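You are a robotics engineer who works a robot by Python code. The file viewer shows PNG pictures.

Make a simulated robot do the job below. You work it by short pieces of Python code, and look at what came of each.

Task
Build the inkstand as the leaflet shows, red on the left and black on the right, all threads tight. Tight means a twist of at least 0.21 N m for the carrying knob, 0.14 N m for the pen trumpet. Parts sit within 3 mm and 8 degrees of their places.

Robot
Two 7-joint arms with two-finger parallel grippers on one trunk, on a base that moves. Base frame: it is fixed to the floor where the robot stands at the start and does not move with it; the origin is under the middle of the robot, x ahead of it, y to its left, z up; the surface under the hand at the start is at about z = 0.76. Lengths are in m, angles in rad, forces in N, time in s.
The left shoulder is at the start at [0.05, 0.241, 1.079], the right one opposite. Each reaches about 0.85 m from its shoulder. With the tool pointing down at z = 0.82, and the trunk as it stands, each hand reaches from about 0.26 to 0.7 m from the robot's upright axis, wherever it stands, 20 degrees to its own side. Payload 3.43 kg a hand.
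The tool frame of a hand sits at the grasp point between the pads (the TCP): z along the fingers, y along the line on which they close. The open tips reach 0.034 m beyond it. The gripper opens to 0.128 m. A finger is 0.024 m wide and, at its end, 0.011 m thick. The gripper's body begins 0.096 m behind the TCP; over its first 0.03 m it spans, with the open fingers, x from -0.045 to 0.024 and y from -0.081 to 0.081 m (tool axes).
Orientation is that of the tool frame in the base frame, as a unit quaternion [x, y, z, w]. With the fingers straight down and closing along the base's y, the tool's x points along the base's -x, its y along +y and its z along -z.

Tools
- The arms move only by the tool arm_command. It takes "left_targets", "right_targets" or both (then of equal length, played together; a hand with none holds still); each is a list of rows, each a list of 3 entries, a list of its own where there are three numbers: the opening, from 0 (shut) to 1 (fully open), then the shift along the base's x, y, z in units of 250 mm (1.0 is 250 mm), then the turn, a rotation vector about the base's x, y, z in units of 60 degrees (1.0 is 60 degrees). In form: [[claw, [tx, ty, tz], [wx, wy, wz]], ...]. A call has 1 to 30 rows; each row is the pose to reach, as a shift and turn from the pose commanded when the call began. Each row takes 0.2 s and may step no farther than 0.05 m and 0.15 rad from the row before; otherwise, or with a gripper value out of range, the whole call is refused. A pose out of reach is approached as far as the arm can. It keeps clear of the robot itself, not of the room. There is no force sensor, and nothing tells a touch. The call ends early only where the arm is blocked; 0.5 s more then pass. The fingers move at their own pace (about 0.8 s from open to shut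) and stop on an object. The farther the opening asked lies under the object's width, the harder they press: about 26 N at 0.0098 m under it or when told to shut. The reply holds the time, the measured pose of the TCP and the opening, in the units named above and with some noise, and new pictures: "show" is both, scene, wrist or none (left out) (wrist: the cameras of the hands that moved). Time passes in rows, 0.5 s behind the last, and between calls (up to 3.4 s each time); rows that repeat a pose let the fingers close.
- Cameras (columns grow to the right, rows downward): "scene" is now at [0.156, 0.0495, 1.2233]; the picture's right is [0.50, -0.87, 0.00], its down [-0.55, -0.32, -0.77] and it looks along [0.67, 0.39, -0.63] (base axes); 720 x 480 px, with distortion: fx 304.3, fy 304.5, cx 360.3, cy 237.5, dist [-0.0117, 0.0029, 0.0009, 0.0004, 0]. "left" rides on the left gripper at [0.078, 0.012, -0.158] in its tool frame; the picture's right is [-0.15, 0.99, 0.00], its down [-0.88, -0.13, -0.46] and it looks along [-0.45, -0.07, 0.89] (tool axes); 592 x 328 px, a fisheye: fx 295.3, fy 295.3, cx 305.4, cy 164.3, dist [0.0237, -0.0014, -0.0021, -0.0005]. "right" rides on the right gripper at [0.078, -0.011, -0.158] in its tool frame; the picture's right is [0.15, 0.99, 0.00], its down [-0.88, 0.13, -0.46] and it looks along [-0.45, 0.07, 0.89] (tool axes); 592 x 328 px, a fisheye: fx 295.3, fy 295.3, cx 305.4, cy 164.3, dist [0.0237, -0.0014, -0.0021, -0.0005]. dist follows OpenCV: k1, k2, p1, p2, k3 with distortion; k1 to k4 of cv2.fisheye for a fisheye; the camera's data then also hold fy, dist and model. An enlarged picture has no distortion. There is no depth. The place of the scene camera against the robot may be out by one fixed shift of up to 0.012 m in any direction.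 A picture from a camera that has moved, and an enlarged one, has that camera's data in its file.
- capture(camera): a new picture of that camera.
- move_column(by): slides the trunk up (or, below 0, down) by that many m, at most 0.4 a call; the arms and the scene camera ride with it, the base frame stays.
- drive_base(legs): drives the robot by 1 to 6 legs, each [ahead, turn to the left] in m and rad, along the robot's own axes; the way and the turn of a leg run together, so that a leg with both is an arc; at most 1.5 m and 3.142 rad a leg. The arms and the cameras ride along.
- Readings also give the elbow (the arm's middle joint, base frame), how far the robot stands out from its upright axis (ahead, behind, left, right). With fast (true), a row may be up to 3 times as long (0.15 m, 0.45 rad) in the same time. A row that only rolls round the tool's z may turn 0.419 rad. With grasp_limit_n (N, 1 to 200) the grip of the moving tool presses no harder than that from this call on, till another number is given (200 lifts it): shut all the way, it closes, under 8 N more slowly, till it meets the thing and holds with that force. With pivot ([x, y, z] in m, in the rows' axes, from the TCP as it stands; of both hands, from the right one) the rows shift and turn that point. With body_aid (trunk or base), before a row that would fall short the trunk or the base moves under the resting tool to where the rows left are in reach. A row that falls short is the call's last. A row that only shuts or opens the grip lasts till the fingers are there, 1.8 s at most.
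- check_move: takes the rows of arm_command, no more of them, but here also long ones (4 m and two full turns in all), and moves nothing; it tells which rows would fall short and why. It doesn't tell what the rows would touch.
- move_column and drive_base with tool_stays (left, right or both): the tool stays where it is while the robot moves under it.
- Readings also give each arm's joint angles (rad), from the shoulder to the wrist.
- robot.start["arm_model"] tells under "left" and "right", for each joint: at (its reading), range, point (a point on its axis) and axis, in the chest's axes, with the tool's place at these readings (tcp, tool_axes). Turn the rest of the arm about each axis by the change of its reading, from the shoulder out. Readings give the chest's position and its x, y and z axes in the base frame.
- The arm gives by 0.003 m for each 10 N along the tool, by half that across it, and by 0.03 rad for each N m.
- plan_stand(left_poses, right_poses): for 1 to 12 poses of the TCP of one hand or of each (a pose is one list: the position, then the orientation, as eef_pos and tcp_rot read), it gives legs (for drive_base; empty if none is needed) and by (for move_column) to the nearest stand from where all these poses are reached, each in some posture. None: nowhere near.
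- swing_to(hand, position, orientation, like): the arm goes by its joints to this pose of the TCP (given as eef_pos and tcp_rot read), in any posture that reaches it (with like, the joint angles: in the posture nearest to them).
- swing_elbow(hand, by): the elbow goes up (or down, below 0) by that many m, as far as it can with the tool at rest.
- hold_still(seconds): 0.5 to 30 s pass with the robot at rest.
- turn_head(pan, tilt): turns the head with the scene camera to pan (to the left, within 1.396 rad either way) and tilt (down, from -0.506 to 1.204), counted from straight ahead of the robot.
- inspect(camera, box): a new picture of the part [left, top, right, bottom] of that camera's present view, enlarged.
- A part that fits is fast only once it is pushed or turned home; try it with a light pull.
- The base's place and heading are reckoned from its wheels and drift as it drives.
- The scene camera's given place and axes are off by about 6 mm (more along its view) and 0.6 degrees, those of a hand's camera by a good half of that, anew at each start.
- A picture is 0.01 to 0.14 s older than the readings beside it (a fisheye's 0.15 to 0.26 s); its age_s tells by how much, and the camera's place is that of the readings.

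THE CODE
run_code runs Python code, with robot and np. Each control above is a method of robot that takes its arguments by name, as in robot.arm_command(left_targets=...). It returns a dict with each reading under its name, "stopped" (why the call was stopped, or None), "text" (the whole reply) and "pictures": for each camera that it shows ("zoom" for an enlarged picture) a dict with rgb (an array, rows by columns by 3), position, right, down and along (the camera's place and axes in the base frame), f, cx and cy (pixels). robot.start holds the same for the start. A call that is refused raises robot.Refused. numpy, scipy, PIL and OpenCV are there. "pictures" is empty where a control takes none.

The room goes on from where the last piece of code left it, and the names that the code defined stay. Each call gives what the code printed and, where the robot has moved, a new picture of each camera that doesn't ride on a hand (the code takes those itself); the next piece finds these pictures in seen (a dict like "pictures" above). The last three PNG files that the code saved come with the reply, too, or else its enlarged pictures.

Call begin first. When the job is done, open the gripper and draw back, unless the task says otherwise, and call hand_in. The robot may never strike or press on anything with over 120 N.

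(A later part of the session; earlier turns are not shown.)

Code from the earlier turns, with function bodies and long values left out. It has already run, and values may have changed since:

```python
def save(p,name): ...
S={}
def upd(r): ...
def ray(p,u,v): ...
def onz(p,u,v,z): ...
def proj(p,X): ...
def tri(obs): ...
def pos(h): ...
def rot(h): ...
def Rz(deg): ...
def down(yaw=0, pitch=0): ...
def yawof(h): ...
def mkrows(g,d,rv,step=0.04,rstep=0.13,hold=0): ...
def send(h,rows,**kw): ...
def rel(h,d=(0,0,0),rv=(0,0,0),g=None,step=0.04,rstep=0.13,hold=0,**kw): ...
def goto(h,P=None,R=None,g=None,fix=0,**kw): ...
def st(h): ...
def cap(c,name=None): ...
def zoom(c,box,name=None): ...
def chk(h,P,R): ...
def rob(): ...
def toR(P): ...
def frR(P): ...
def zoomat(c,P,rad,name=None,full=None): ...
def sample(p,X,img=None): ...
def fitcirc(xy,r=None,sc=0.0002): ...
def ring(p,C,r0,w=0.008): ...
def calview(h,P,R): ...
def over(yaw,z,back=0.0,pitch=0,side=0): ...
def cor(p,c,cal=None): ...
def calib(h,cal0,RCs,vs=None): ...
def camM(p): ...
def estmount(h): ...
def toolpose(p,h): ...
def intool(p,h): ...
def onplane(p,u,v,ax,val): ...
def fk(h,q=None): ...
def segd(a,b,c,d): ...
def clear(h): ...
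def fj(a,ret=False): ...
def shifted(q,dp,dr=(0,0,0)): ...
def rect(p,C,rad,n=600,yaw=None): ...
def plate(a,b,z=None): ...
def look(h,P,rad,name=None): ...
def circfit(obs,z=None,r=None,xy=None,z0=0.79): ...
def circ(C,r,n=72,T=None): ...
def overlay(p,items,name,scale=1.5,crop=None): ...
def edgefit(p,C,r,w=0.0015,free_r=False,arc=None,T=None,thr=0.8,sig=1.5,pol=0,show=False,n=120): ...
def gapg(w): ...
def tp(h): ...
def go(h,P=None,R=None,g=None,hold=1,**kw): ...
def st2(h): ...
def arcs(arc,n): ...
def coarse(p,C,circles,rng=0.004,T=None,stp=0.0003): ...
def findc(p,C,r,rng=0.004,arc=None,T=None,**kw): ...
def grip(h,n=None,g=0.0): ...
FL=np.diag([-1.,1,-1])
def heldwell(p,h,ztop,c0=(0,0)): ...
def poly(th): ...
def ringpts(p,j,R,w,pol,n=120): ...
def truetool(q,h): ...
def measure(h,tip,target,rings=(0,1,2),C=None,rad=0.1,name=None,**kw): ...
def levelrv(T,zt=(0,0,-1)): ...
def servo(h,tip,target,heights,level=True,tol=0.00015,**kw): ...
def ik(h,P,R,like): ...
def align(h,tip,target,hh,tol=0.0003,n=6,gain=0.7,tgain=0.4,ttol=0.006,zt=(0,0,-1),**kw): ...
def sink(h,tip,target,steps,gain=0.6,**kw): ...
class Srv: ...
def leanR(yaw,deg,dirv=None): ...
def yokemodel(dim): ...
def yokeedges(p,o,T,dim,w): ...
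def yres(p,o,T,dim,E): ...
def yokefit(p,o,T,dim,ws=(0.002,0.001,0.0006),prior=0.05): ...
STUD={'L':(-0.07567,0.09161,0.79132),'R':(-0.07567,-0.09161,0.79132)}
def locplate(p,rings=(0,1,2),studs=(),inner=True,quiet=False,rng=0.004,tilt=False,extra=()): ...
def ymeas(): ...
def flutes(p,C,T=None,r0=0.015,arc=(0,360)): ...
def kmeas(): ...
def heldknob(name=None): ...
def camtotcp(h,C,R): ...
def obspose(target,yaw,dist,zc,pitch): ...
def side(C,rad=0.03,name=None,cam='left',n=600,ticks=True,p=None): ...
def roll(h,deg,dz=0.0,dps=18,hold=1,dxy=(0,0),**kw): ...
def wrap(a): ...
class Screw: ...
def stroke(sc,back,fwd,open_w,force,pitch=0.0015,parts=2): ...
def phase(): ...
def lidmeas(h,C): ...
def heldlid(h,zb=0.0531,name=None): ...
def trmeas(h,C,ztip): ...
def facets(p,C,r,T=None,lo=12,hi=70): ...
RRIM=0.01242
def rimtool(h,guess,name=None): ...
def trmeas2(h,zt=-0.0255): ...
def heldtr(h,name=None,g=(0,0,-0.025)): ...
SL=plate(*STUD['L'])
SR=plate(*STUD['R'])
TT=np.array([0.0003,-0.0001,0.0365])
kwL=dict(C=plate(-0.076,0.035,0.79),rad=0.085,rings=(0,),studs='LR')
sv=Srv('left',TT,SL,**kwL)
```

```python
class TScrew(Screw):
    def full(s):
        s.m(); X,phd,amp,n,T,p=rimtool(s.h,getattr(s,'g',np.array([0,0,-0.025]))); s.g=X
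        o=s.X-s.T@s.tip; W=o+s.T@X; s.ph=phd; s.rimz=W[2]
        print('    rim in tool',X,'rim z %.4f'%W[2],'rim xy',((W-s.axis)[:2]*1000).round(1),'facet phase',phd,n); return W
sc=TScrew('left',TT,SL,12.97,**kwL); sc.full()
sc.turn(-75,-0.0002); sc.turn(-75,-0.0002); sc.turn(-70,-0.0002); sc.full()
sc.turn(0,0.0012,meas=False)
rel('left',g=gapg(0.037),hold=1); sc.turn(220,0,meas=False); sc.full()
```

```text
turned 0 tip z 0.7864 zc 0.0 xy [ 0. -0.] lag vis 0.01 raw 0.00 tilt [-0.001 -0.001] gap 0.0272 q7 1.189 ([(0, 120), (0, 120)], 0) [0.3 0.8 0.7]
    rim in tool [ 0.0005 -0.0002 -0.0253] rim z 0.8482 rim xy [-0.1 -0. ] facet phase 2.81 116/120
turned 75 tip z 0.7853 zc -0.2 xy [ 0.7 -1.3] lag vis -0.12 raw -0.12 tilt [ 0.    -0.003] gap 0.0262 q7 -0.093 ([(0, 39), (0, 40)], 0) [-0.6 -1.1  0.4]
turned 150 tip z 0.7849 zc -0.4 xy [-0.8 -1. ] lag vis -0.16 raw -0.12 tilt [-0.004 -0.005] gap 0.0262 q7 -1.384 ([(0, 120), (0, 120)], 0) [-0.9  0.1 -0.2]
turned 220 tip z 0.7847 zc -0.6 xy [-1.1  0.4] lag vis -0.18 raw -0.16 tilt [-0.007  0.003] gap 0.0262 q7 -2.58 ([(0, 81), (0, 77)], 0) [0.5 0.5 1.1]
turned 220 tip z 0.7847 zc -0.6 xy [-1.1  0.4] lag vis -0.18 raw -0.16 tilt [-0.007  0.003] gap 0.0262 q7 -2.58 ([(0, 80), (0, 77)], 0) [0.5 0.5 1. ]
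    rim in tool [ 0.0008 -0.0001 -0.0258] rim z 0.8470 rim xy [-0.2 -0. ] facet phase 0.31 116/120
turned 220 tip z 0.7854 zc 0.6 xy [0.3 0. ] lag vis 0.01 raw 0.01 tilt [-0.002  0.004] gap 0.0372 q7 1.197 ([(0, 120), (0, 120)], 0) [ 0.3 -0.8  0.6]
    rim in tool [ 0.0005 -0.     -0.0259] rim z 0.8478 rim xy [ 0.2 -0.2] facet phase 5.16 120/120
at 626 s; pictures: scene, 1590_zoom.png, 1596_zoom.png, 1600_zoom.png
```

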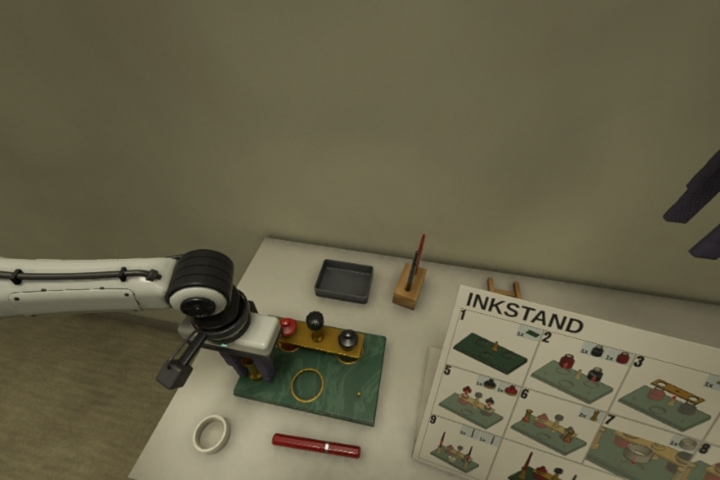

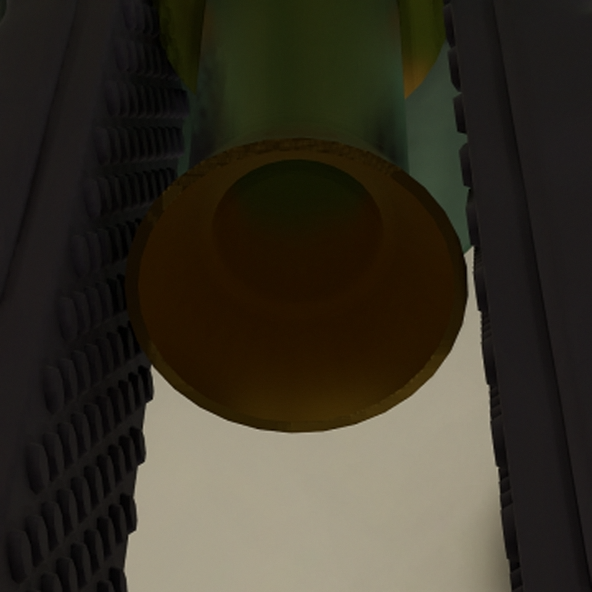

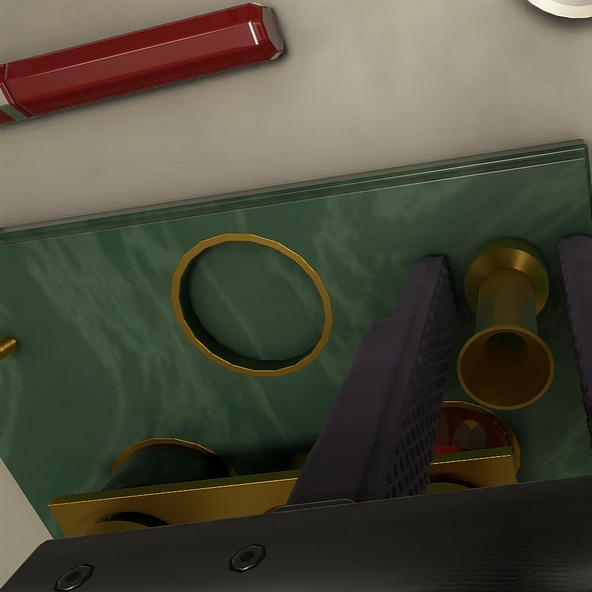

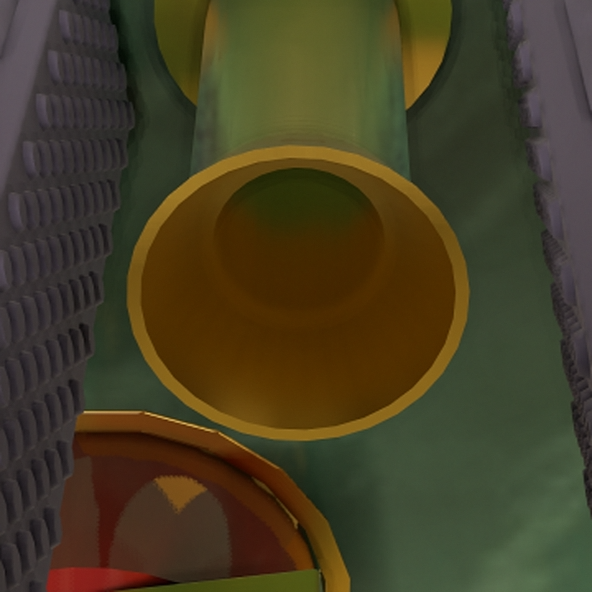

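```python
def tstroke(sc,pre,fwd,force,feed,post):
    sc.turn(pre,0,meas=False); grip(sc.h,force)
    sc.turn(-fwd/2,-feed/2,meas=False); sc.turn(-fwd/2,-feed/2)
    rel(sc.h,g=gapg(0.037),hold=1); sc.turn(post,0,meas=False); return sc.full()
for i in range(3):
    tstroke(sc,75,300,10,0.0007,225)
    if sc.rimz<0.8453: break
zs=zoomat('scene',SL+[0,0,0.01],0.04,'b.png')
```

```text
gap 0.027
turned 520 tip z 0.7838 zc -0.1 xy [-0.4  0.2] lag vis 0.03 raw 0.02 tilt [-0.004  0.   ] gap 0.0266 q7 -2.663 ([(0, 69), (0, 70)], 0) [0.  0.  0.3]
turned 520 tip z 0.7840 zc -0.1 xy [0.3 0.7] lag vis 0.19 raw 0.17 tilt [0.001 0.006] gap 0.0375 q7 1.196 ([(0, 120), (0, 120)], 0) [ 0.2 -0.   0.1]
    rim in tool [ 0.0006 -0.0006 -0.0262] rim z 0.8467 rim xy [-0.  -0.2] facet phase 4.73 120/120
gap 0.0278
turned 820 tip z 0.7832 zc -0.8 xy [ 1.3 -0.8] lag vis -0.08 raw -0.08 tilt [ 0.005 -0.005] gap 0.0264 q7 -2.663 ([(0, 71), (0, 69)], 0) [-0.   0.8  0.4]
turned 820 tip z 0.7840 zc -0.8 xy [ 0.1 -0.4] lag vis 0.04 raw 0.02 tilt [-0.001  0.   ] gap 0.0373 q7 1.199 ([(0, 120), (0, 120)], 0) [ 0.4 -0.2  0.6]
    rim in tool [ 0.0003  0.0001 -0.0256] rim z 0.8460 rim xy [ 0.1 -0.2] facet phase -2.29 120/120
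gap 0.0275
turned 1120 tip z 0.7828 zc -1.5 xy [-0.4  0.2] lag vis -0.22 raw -0.21 tilt [-0.005 -0.   ] gap 0.0265 q7 -2.663 ([(0, 68), (0, 68)], 0) [0.2 0.  0.6]
turned 1120 tip z 0.7834 zc -1.5 xy [0.3 0.4] lag vis 0.04 raw 0.03 tilt [-0.005  0.002] gap 0.0376 q7 1.194 ([(0, 120), (0, 120)], 0) [ 0.9 -0.3  1.6]
    rim in tool [ 0.0007 -0.0002 -0.0253] rim z 0.8452 rim xy [0.2 0. ] facet phase 2.24 120/120
at 688 s; pictures: scene, b.png
```

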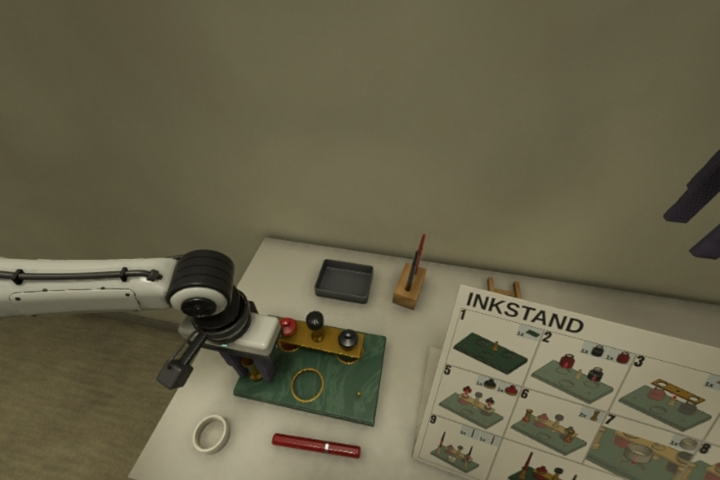

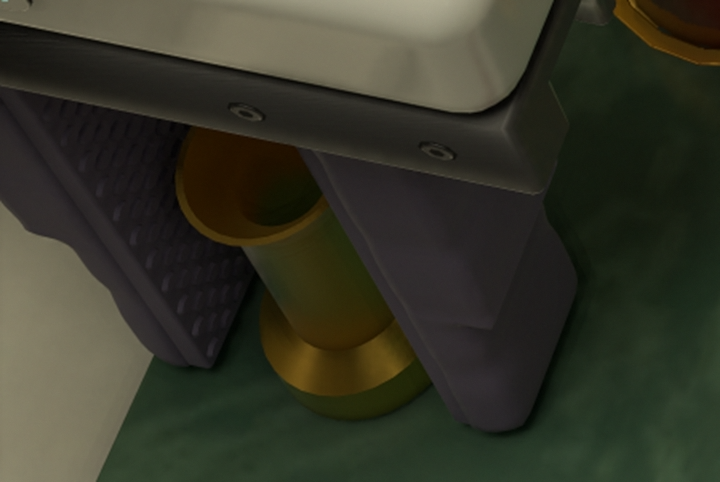

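```python
def dph(a,b): return (a-b+5.625)%11.25-5.625
def quick(sc):
    X,phd,amp,n,T,p=rimtool(sc.h,sc.g); sc.g=X; y=np.degrees(np.arctan2(-T[0,1],T[1,1]))
    d=dph(phd,sc.ph); sc.ph=phd
    print('turned %d'%sc.tot,'dphase %.2f'%d,'lag %.2f'%wrap(y-sc.yc),'rim',(X*1000).round(1),'gap',S[sc.h+'_finger_gap'],'q7',S[sc.h+'_joint angles'][6]); return d
sc.turn(75,0,meas=False); grip('left',10); quick(sc)
for i in range(12):
    sc.turn(-25,-0.00005,meas=False); d=quick(sc)
    if i>1 and abs(d)>1.5: break
```

```text
gap 0.0275
turned 1120 dphase 3.98 lag -0.02 rim [  0.4   0.2 -25.2] gap 0.0275 q7 2.47
turned 1145 dphase -0.06 lag -0.04 rim [  0.5   0.2 -25.3] gap 0.0275 q7 2.047
turned 1170 dphase 0.42 lag 0.08 rim [  0.8  -0.1 -25.4] gap 0.0275 q7 1.621
turned 1195 dphase 0.27 lag 0.21 rim [  0.7  -0.2 -25.4] gap 0.0275 q7 1.194
turned 1220 dphase 0.05 lag 0.12 rim [  0.7  -0.2 -25.3] gap 0.0275 q7 0.768
turned 1245 dphase -0.02 lag 0.05 rim [  0.7  -0.2 -25.3] gap 0.0275 q7 0.337
turned 1270 dphase 0.41 lag -0.07 rim [  0.7  -0.2 -25.3] gap 0.0273 q7 -0.089
turned 1295 dphase 0.34 lag 0.07 rim [  0.8  -0.3 -25.3] gap 0.0273 q7 -0.518
turned 1320 dphase 0.58 lag 0.10 rim [  0.8  -0.2 -25.4] gap 0.0273 q7 -0.941
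turned 1345 dphase 0.33 lag -0.22 rim [  0.3  -0.3 -25.1] gap 0.0272 q7 -1.382
turned 1370 dphase -2.44 lag -0.23 rim [ -1.1  -0.1 -25.4] gap 0.0265 q7 -1.805
at 709 s; pictures: scene, 1698_zoom.png, 1703_zoom.png, 1708_zoom.png
```

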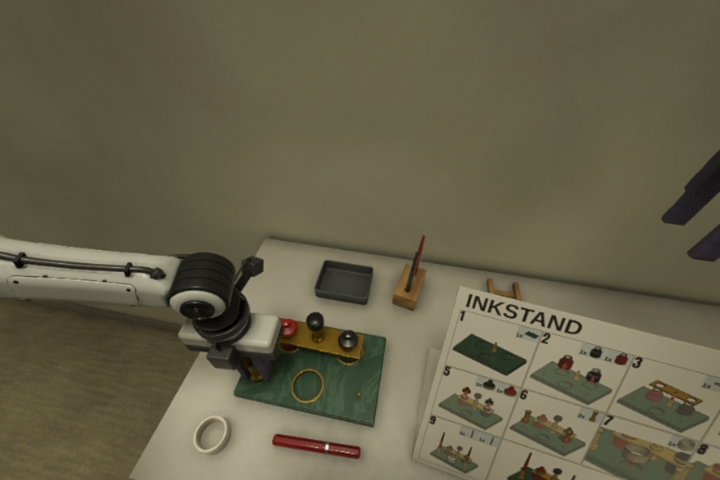

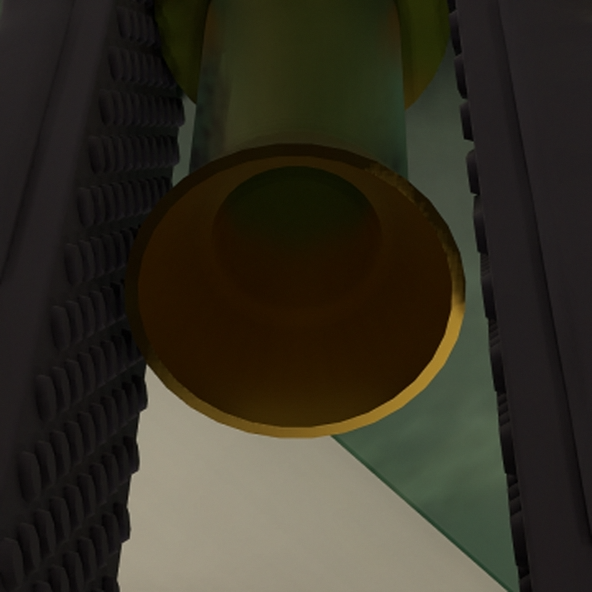

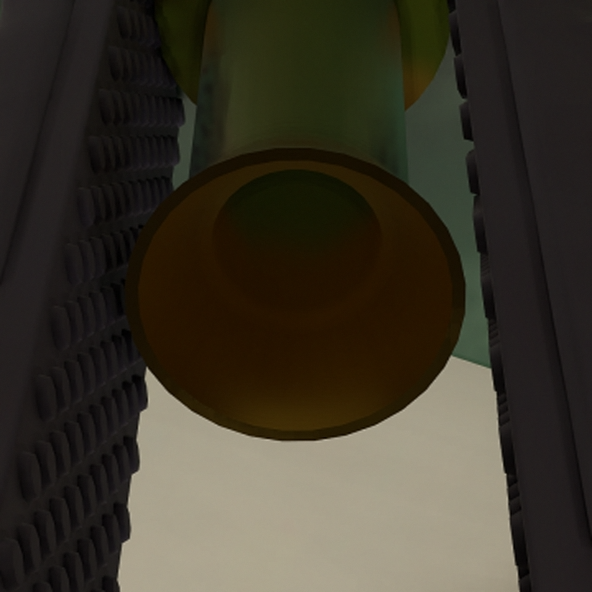

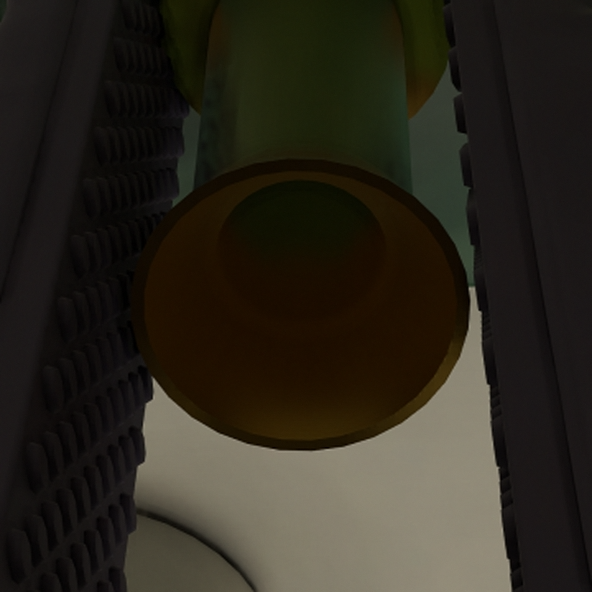

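```python
for i in range(2):
    sc.turn(-25,-0.00005,meas=False); d=quick(sc)
rel('left',g=gapg(0.037),hold=1); sc.turn(225,0,meas=False); sc.full()
sc.turn(75,0,meas=False); grip('left',10); quick(sc)
for i in range(12):
    sc.turn(-20,-0.00004,meas=False); d=quick(sc)
    if i>0 and abs(d)>1.5: break
```

```text
turned 1395 dphase 0.12 lag 0.11 rim [ -1.1  -0.1 -25.4] gap 0.0265 q7 -2.234
turned 1420 dphase 0.41 lag -0.12 rim [ -1.2  -0.  -25.3] gap 0.0267 q7 -2.667
turned 1420 tip z 0.7820 zc -2.1 xy [0.3 0.3] lag vis -0.12 raw -0.13 tilt [-0.     0.003] gap 0.0374 q7 1.194 ([(0, 120), (0, 120)], 0) [1.3 0.2 0.8]
    rim in tool [ 0.0005 -0.0002 -0.0258] rim z 0.8443 rim xy [ 0.1 -0.1] facet phase -4.57 120/120
gap 0.0276
turned 1420 dphase 3.26 lag -0.01 rim [ -0.1  -0.1 -25.4] gap 0.0276 q7 2.477
turned 1440 dphase -0.03 lag 0.08 rim [ -0.   -0.1 -25.4] gap 0.0276 q7 2.135
turned 1460 dphase 0.24 lag 0.08 rim [  0.1  -0.1 -25.6] gap 0.0276 q7 1.799
turned 1480 dphase -1.22 lag 0.11 rim [ -0.3  -0.3 -25.3] gap 0.0266 q7 1.447
turned 1500 dphase -3.69 lag 0.37 rim [  0.7  -0.2 -25.7] gap 0.0269 q7 1.117
at 731 s; pictures: scene, 1744_zoom.png, 1749_zoom.png, 1754_zoom.png
```

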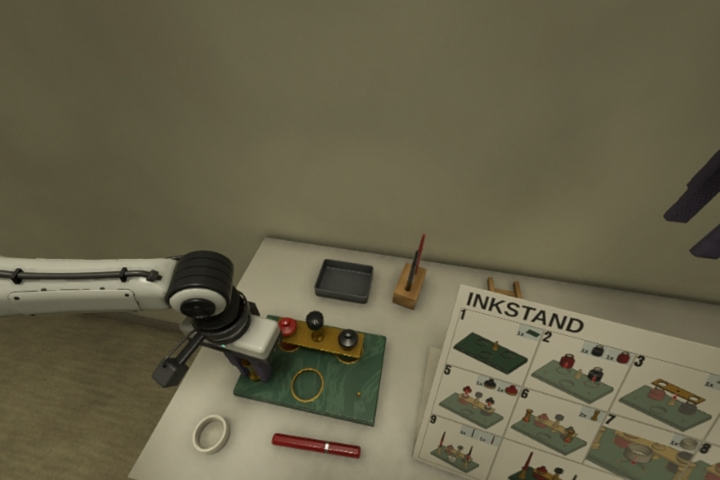

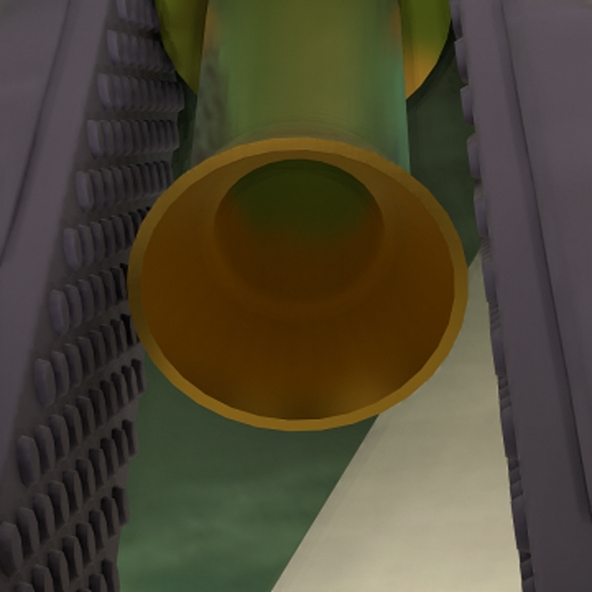

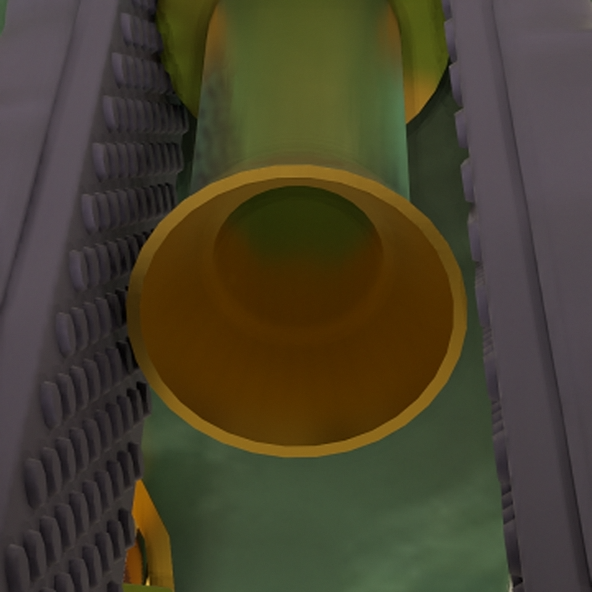

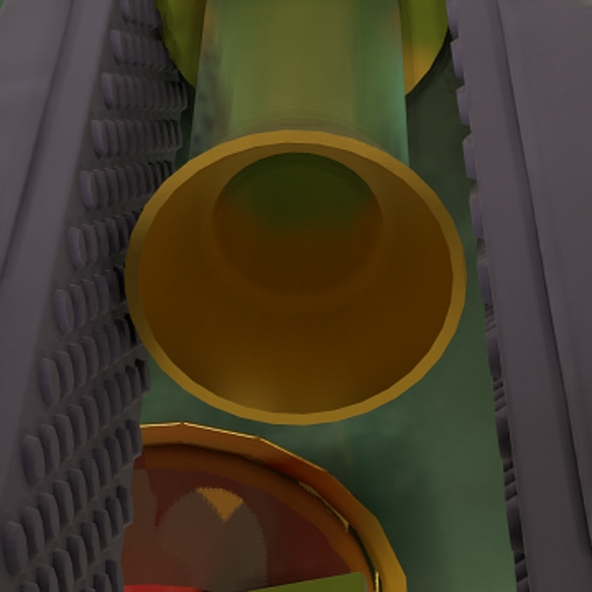

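```python
for i in range(3):
    sc.turn(-4,0,meas=False); d=quick(sc)
grip('left',16); quick(sc)
for i in range(16):
    sc.turn(-4,0,meas=False); d=quick(sc)
```

```text
turned 1504 dphase 3.90 lag 0.41 rim [  0.7  -0.2 -25.6] gap 0.0275 q7 1.052
turned 1508 dphase 4.39 lag 0.31 rim [ -0.4  -0.2 -25.4] gap 0.0276 q7 0.981
turned 1512 dphase 3.72 lag 0.53 rim [ -0.4  -0.2 -25.4] gap 0.0274 q7 0.915
gap 0.0277
turned 1512 dphase 0.32 lag 0.11 rim [ -0.4  -0.2 -25.4] gap 0.0277 q7 0.909
turned 1516 dphase 3.76 lag 0.09 rim [ -0.4  -0.2 -25.4] gap 0.0274 q7 0.84
turned 1520 dphase 4.43 lag 0.00 rim [  0.5  -0.  -25.4] gap 0.0272 q7 0.771
turned 1524 dphase 3.79 lag 0.16 rim [  0.3  -0.1 -25.6] gap 0.0268 q7 0.702
turned 1528 dphase 4.27 lag -0.23 rim [  1.   -0.3 -25.4] gap 0.0267 q7 0.623
turned 1532 dphase 2.40 lag 0.46 rim [  1.4  -0.3 -25.6] gap 0.0267 q7 0.565
turned 1536 dphase 0.71 lag 0.23 rim [  1.5  -0.3 -25.6] gap 0.0266 q7 0.494
turned 1540 dphase -0.01 lag 0.62 rim [  1.4  -0.3 -25.6] gap 0.0267 q7 0.431
turned 1544 dphase 2.95 lag 0.27 rim [  1.3  -0.1 -25.3] gap 0.0265 q7 0.361
turned 1548 dphase 3.52 lag 0.74 rim [  0.8  -0.2 -25.2] gap 0.0269 q7 0.297
turned 1552 dphase 4.44 lag 0.25 rim [  0.5  -0.1 -25.4] gap 0.0274 q7 0.222
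turned 1556 dphase 3.82 lag 0.39 rim [ -0.3  -0.2 -25.4] gap 0.0274 q7 0.152
turned 1560 dphase 4.07 lag 0.29 rim [ -0.4  -0.3 -25.4] gap 0.0276 q7 0.089
turned 1564 dphase 4.36 lag 0.39 rim [  0.2  -0.2 -25.6] gap 0.0275 q7 0.023
turned 1568 dphase 3.83 lag 0.33 rim [  0.4  -0.3 -25.4] gap 0.0271 q7 -0.047
turned 1572 dphase 4.57 lag -0.24 rim [  1.   -0.3 -25.7] gap 0.0266 q7 -0.124
turned 1576 dphase 3.39 lag 0.33 rim [  0.4  -0.2 -25.8] gap 0.0263 q7 -0.183
at 754 s; pictures: scene, 1845_zoom.png, 1850_zoom.png, 1855_zoom.png
```

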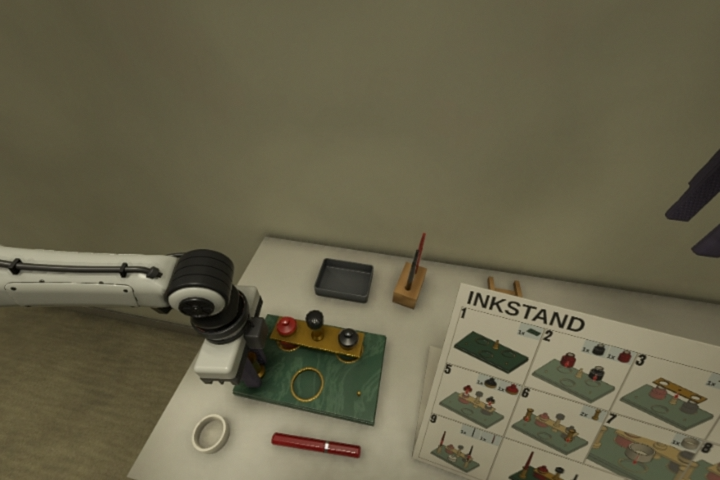

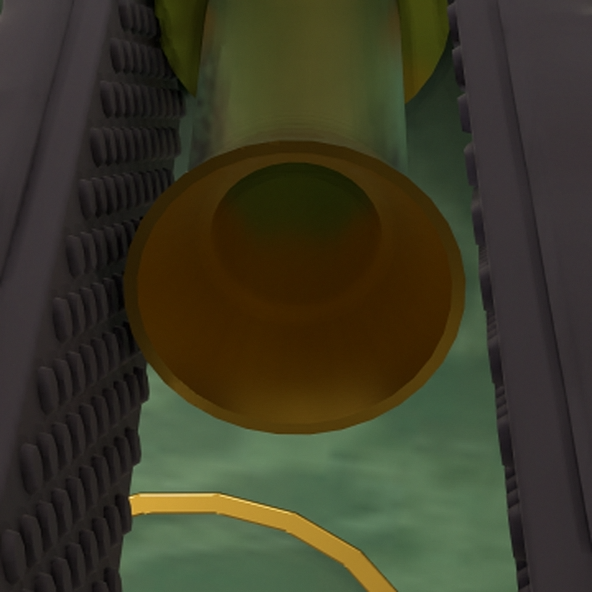

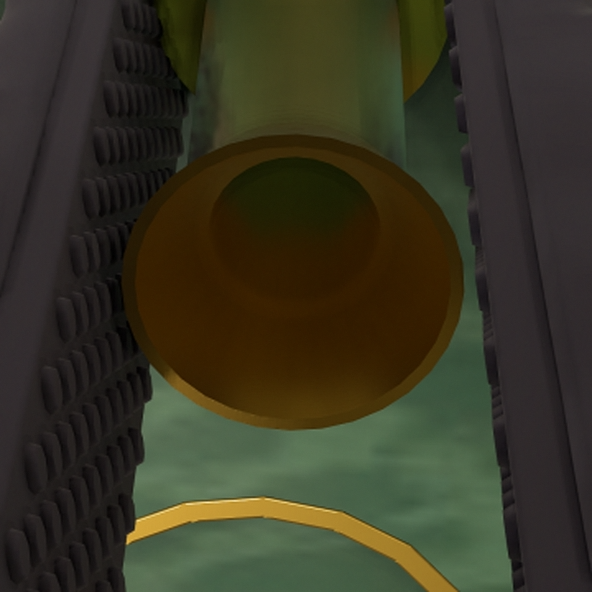

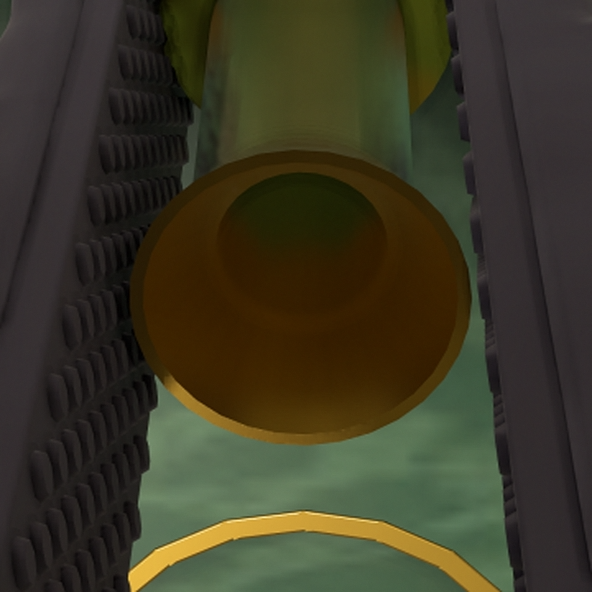

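```python
grip('left',20); quick(sc); n=0
for i in range(8):
    sc.turn(-3,0,meas=False); d=quick(sc)
    n=n+1 if d>2.3 else 0
    if n>=2 and i>2: break
sc.m(); rel('left',g=gapg(0.037),hold=1); sc.m(); quick(sc)
```

```text
gap 0.0262
turned 1576 dphase 0.03 lag 0.35 rim [  0.4  -0.2 -25.8] gap 0.0262 q7 -0.185
turned 1579 dphase 2.28 lag 0.88 rim [  0.7  -0.4 -25.7] gap 0.0262 q7 -0.229
turned 1582 dphase 3.30 lag 0.69 rim [  0.3  -0.3 -25.6] gap 0.0269 q7 -0.284
turned 1585 dphase 2.93 lag 0.52 rim [ -0.5  -0.4 -25.4] gap 0.027 q7 -0.342
turned 1588 dphase 3.57 lag 0.51 rim [ -0.2  -0.4 -25.3] gap 0.0272 q7 -0.394
turned 1588 tip z 0.7833 zc -2.3 xy [0.3 1.1] lag vis 0.49 raw 0.50 tilt [-0.003 -0.006] gap 0.0272 q7 -0.394 ([(0, 36), (0, 37)], 0) [0.1 0.7 1.8]
turned 1588 tip z 0.7826 zc -2.3 xy [0.7 1.1] lag vis 0.04 raw 0.04 tilt [0.003 0.006] gap 0.0373 q7 -0.391 ([(0, 43), (0, 44)], 0) [-0.2 -0.5  1.3]
turned 1588 dphase 0.30 lag 0.04 rim [  0.2  -0.6 -25.8] gap 0.0373 q7 -0.391
at 762 s; pictures: scene, 1884_zoom.png, 1888_zoom.png, 1892_zoom.png
```

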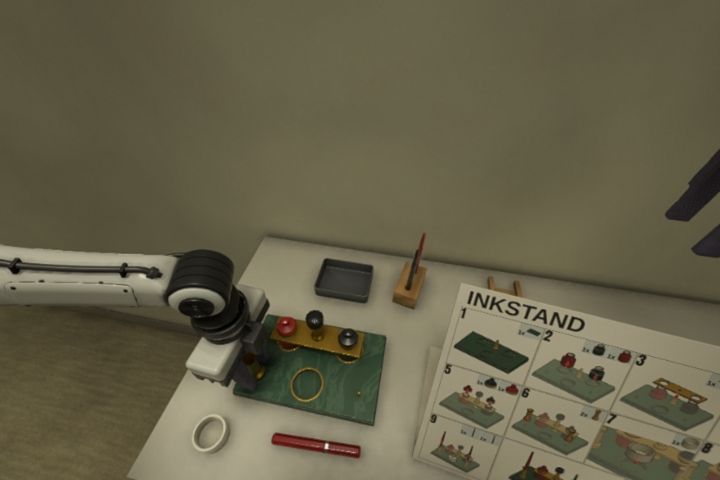

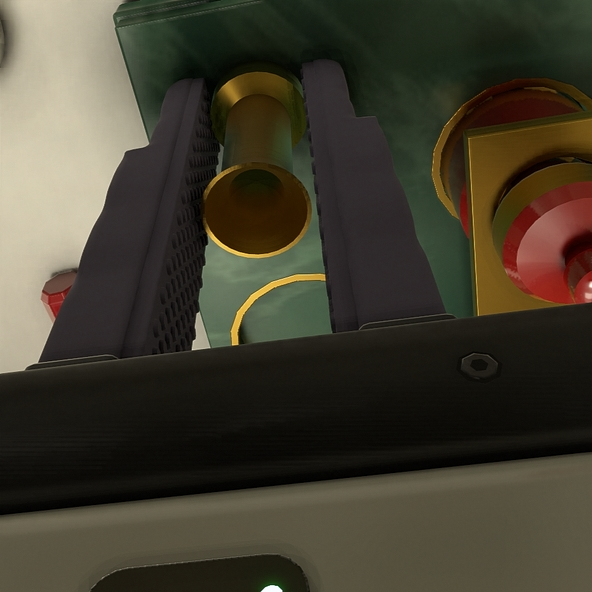

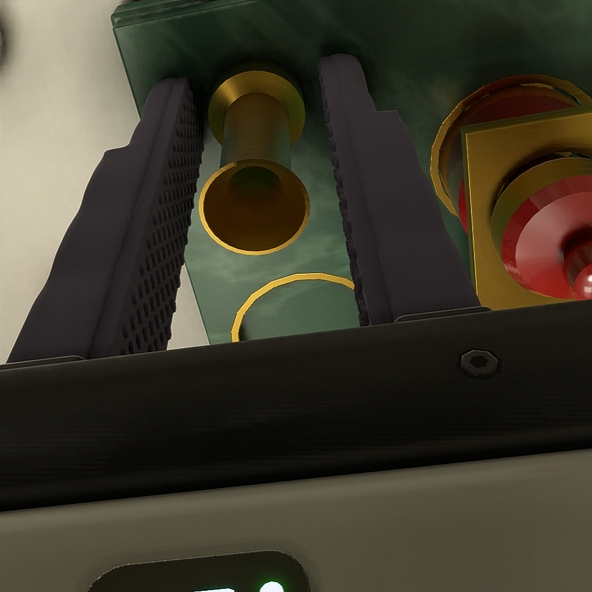

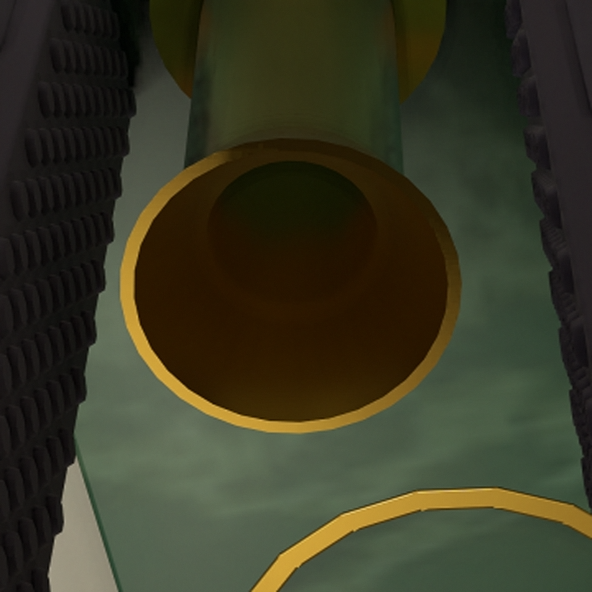

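```python
rel('left',[0,0,0.10],step=0.02)
Po,Ro=obspose(SR,12.9-74,0.48,0.865,55); back=-Ro.as_matrix()[:,2]; print(Po,toR(Po))
go('left',[0.42,0.58,0.96],down(-61),g=1.0,step=0.03)
go('left',Po+[0,0,0.08],Ro,step=0.03); st2('left')
go('left',Po,Ro,step=0.02); st2('left')
cap('left','a.png')
side(SL+[0,0,0.0],rad=0.025,name='b.png');
side(plate(0,0,0.83),rad=0.075,name='c.png');
```

```text
[0.3243 0.5615 0.8376] [0.2325 0.3399 0.8376]
left t 766.7 cam-tcp [0.3241 0.5612 0.9172] read [0.3228 0.5606 0.9185] fk [0.323  0.5607 0.9179] yaw -60.74 z [ 0.398  -0.7164] gap 0.1274 q [1.513, 2.089, -2.058, 2.077, 2.426, -1.045, -1.813]
left t 768.1 cam-tcp [0.3213 0.5621 0.8385] read [0.3209 0.5629 0.8377] fk [0.3204 0.5629 0.8372] yaw -61.33 z [ 0.3939 -0.7181] gap 0.1274 q [1.618, 1.925, -2.409, 1.902, 2.527, -0.902, -2.082]
at 768 s; pictures: scene, a.png, b.png, c.png
```

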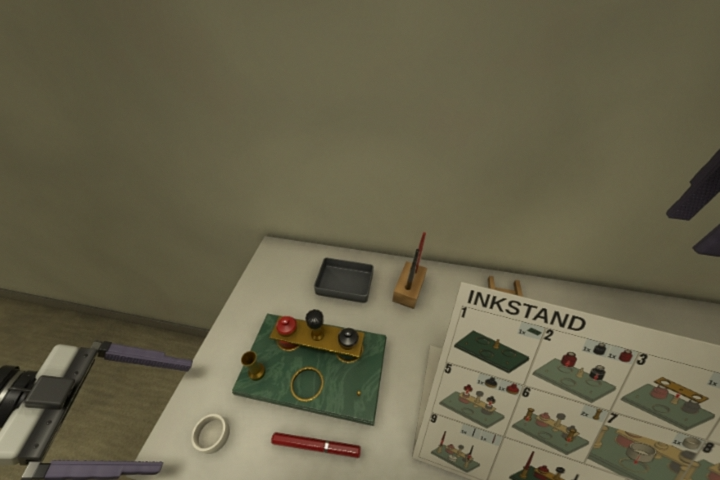

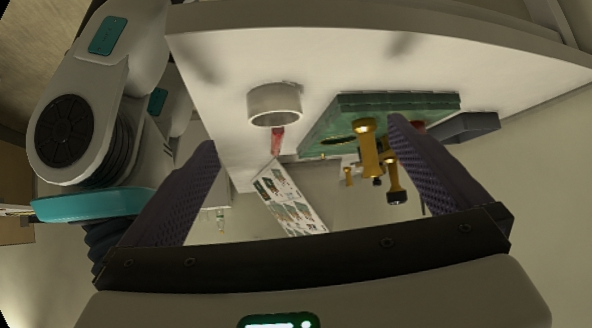

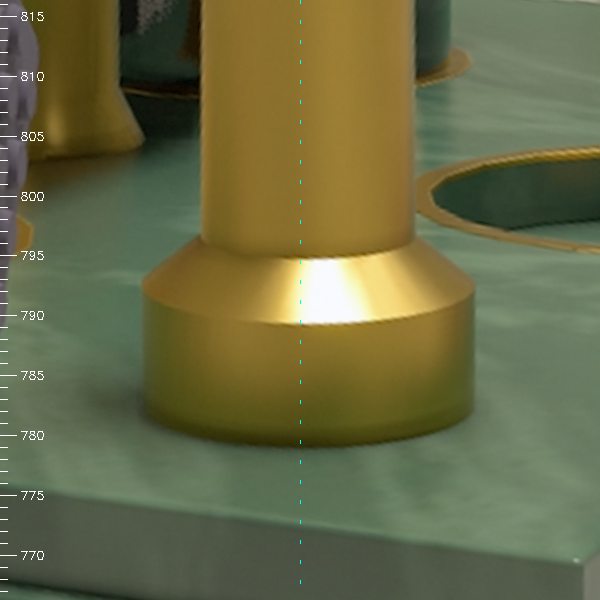

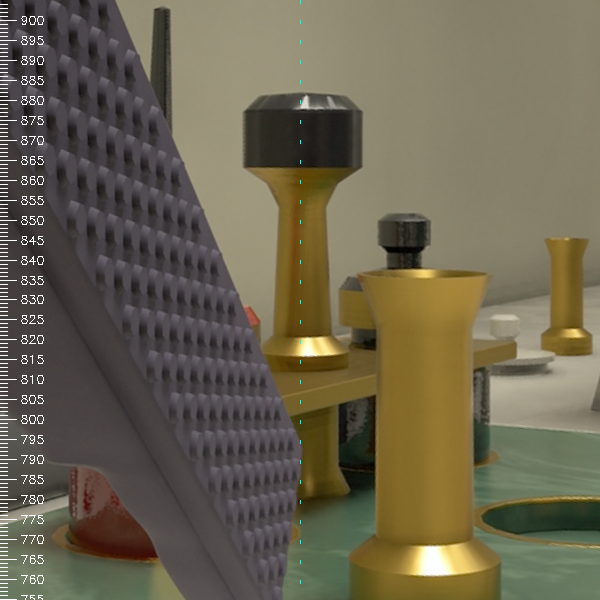

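```python
T2=np.array([0.7608,-0.0655,0.8215])
go('right',[*T2[:2],1.03],down(103),g=gapg(0.044),step=0.03)
r=upd(robot.swing_elbow(hand='right',by=0.10)); print(clear('right'))
go('right',[*T2[:2],0.885],down(103),step=0.025); st2('right'); print(clear('right'))
sv=Srv('right',[0,0,0.02],np.zeros(3),meas=trmeas('right',T2,0.762)); sv.m(); sv.to(0.05); sv.to(0.025); print(clear('right')); sv.to(0.008); print(clear('right'))
sv=Srv('right',[0,0,0.03],np.zeros(3),meas=trmeas2('right')); sv.meas.g=np.array([0,0,-0.0175]); sv.m(); sv.to(0.004); sv.to(0.0); st2('right'); print(clear('right'))
z=zoomat('right',T2-[0,0,0.03],0.04,'a.png')
```

```text
{'upper': np.float64(0.33), 'fore': np.float64(0.273), 'hand': np.float64(0.149), 'elbow': [0.505, -0.204, 1.333]}
right t 773.4 cam-tcp [ 0.7605 -0.0649  0.8836] read [ 0.7599 -0.0658  0.8846] fk [ 0.7597 -0.0645  0.8827] yaw 103.00 z [-0.0005  0.0069] gap 0.0438 q [1.752, 0.878, -2.124, 1.395, 1.777, -1.187, -1.134]
{'upper': np.float64(0.23), 'fore': np.float64(0.149), 'hand': np.float64(0.147), 'elbow': [0.528, -0.223, 1.227]}
err [  1.91  -0.69 -87.66] tool z [-0.0009  0.0074] rim (array([ 0.7623, -0.0654,  0.8215]), 0.01242, '120/120') foot (array([ 0.0839, -0.2277]), (0.01386, '60/63'))
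err [  0.67  -0.9  -50.12] tool z [0.0034 0.0004] rim (array([ 0.7604, -0.0671,  0.8215]), 0.0124, '120/120') foot (array([ 0.1139, -0.2049]), (0.01384, '61/63'))
err [ -0.11  -0.49 -26.19] tool z [ 0.0034 -0.0001] rim (array([ 0.7611, -0.0649,  0.8215]), 0.01245, '120/120') foot (array([ 0.1541, -0.3444]), (0.01389, '61/63'))
{'upper': np.float64(0.198), 'fore': np.float64(0.107), 'hand': np.float64(0.148), 'elbow': [0.538, -0.21, 1.196]}
err [ 0.28  0.07 -8.47] tool z [ 0.0032 -0.0004] rim (array([ 0.7617, -0.0652,  0.8215]), 0.01241, '120/120') foot (array([ 0.1189, -0.3324]), (0.01387, '59/63'))
{'upper': np.float64(0.19), 'fore': np.float64(0.095), 'hand': np.float64(0.147), 'elbow': [0.54, -0.207, 1.188]}
rim in tool [ 0.0002 -0.0004 -0.0174] 120/120 err [ 0.25 -0.05 -8.11] tool z [ 0.003  -0.0005]
rim in tool [-0.0032  0.0002 -0.0161] 75/120 err [-0.65  3.29 -9.38] tool z [-0.0048 -0.0045]
rim in tool [-0.0058  0.0017 -0.0168] 50/120 err [-3.1   5.28 -8.7 ] tool z [0.0035 0.0002]
right t 781.5 cam-tcp [ 0.7602 -0.0646  0.7943] read [ 0.7618 -0.0648  0.795 ] fk [ 0.7609 -0.0651  0.7945] yaw 102.95 z [0.0035 0.0002] gap 0.0438 q [1.566, 0.801, -2.138, 1.272, 1.752, -1.025, -1.154]
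{'upper': np.float64(0.184), 'fore': np.float64(0.089), 'hand': np.float64(0.147), 'elbow': [0.541, -0.204, 1.183]}
at 781 s; pictures: scene, a.png
```

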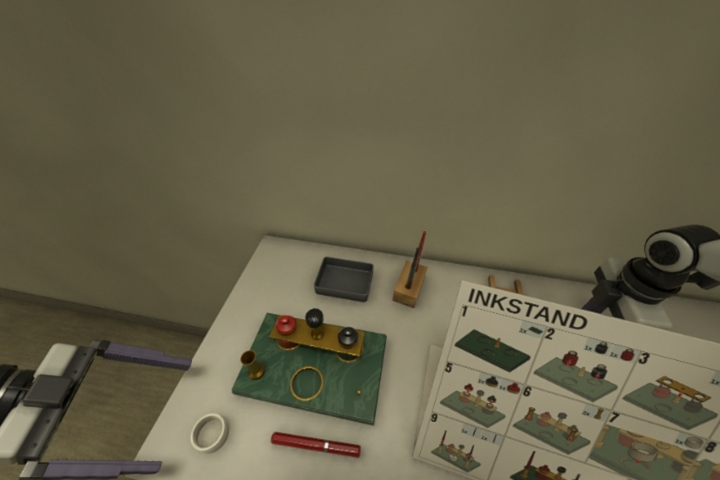

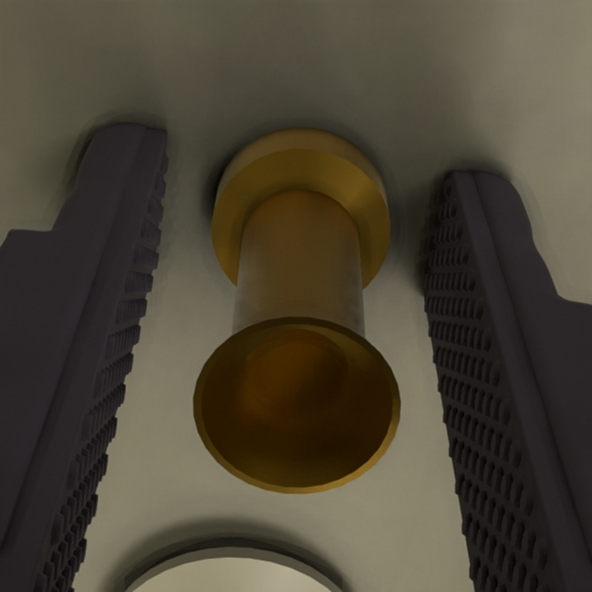

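```python
def rimtool(h,guess,name=None):
    o,T=tp(h); p=look(h,o+T@np.array(guess),0.02); q=intool(p,h); best=None
    for dz in (0,-0.003,0.003,-0.006,0.006):
        c=coarse(q,np.array(guess)+[0,0,dz],[(0,0.0124,None),(0,0.0114,None)],0.004,FL); a=edgefit(q,c,0.0124,w=0.0005,free_r=True,T=FL)
        if a is None: continue
        n=int(a[2].split('/')[0])
        if best is None or n>best[0]: best=(n,a)
        if n>108 and abs(a[1]-RRIM)<0.0003: break
    n,a=best
    if n<85: raise RuntimeError('rim fit poor %s'%(a,))
    X=q['position']+(a[0]-q['position'])*RRIM/a[1]
    F=np.mean([facets(q,a[0],r_,FL)[32] for r_ in (a[1],a[1]-0.00098)]); phd=round(float(np.degrees(-np.angle(F))/32),2)
    if name: overlay(q,[circ(X,RRIM)],name)
    return X,phd,abs(F),a[2],toolpose(p,h)[1],p
sv=Srv('right',[0,0,0.03],np.zeros(3),meas=trmeas2('right')); sv.meas.g=np.array([0,0,-0.027]); sv.m(); sv.to(0.003); sv.to(0.0); st2('right')
```

```text
rim in tool [ 0.0009 -0.0001 -0.0272] 120/120 err [ 0.08 -0.83  1.71] tool z [ 0.0037 -0.    ]
rim in tool [ 0.0006  0.0003 -0.0226] 120/120 err [ 0.02 -0.41 -2.86] tool z [-0.0037 -0.005 ]
rim in tool [-0.0001  0.0003 -0.0256] 120/120 err [-0.14 -0.14  0.12] tool z [-0.0025  0.0027]
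right t 784.5 cam-tcp [ 0.7617 -0.0648  0.796 ] read [ 0.7609 -0.0662  0.7949] fk [ 0.761  -0.0653  0.7959] yaw 102.98 z [-0.0025  0.0027] gap 0.0438 q [1.578, 0.798, -2.154, 1.269, 1.772, -1.023, -1.166]
at 785 s; pictures: scene, 1951_zoom.png, 1956_zoom.png, 1961_zoom.png
```

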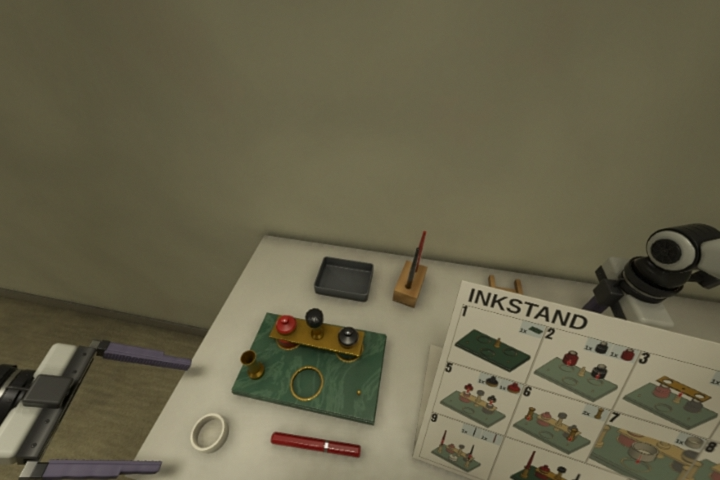

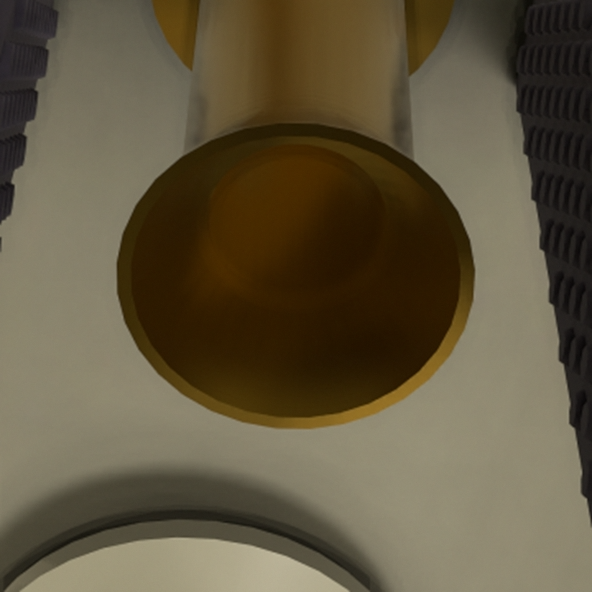

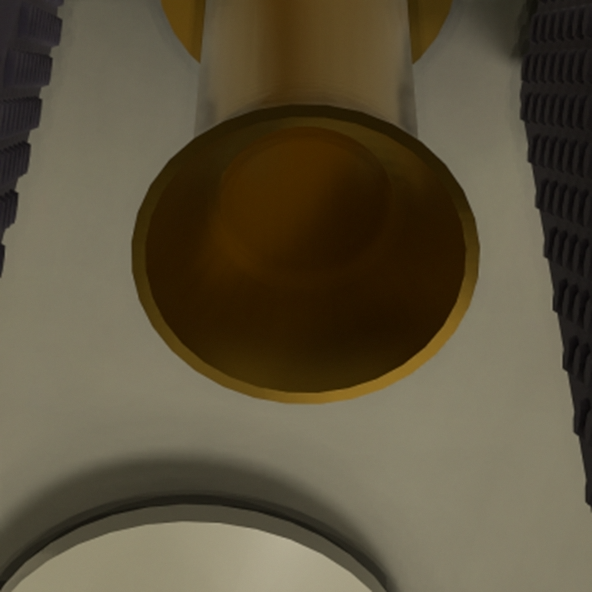

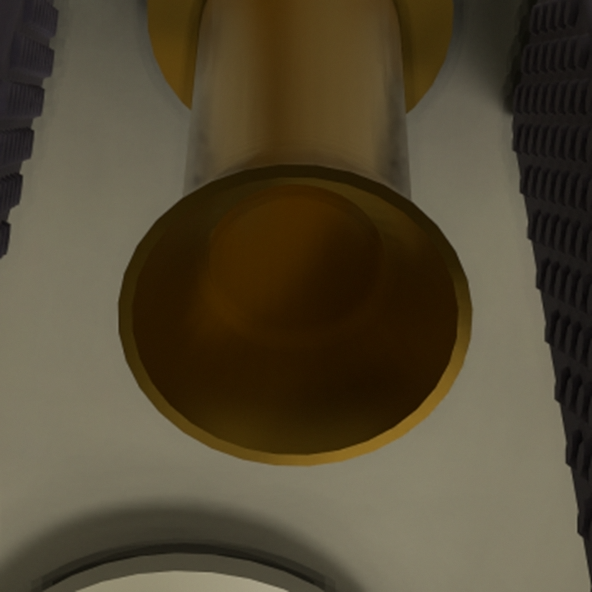

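```python
grip('right',12); heldtr('right')
rel('right',[0,0,0.03],step=0.01)
go('right',[0.76,-0.06,1.10],down(103),step=0.03); print(clear('right'))
go('right',plate(-0.076,-0.05,1.10),down(13),step=0.03); print(clear('right')); st2('right')
go('right',[*SR[:2],0.97],down(13),step=0.025); print(clear('right'))
go('right',[*SR[:2],0.875],down(13),step=0.025); st2('right'); print(clear('right'))
X,B=heldtr('right','a.png')
```

```text
gap 0.0263
rim [ 0.0001  0.0001 -0.0256] 1.64 112/120 foot top (array([0.0007, 0.    , 0.0254]), 0.01385, '42/46') foot bottom (array([ 0.0002, -0.0001,  0.0356]), 0.01385, '35/40')
{'upper': np.float64(0.309), 'fore': np.float64(0.298), 'hand': np.float64(0.168), 'elbow': [0.507, -0.22, 1.305]}
{'upper': np.float64(0.364), 'fore': np.float64(0.355), 'hand': np.float64(0.188), 'elbow': [0.471, 0.048, 1.413]}
right t 794.8 cam-tcp [0.4761 0.339  1.0997] read [0.4755 0.3402 1.0992] fk [0.4749 0.3387 1.0992] yaw 12.74 z [-0.0083  0.0025] gap 0.0263 q [2.388, -0.103, -1.922, 1.573, 2.443, -1.257, 1.372]
{'upper': np.float64(0.346), 'fore': np.float64(0.232), 'hand': np.float64(0.141), 'elbow': [0.499, 0.059, 1.381]}
right t 798.0 cam-tcp [0.4809 0.2993 0.8751] read [0.4817 0.2976 0.8755] fk [0.4815 0.2971 0.8749] yaw 13.20 z [ 0.0025 -0.0011] gap 0.0263 q [1.991, -0.164, -2.218, 1.794, 1.929, -0.827, 1.667]
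{'upper': np.float64(0.291), 'fore': np.float64(0.162), 'hand': np.float64(0.136), 'elbow': [0.535, 0.078, 1.309]}
rim [ 0.0001  0.0001 -0.0259] 1.47 120/120 foot top (array([ 0.0007, -0.    ,  0.0251]), 0.01385, '41/46') foot bottom (array([ 0.0007, -0.    ,  0.0353]), 0.01385, '40/40')
at 799 s; pictures: scene, a.png
```

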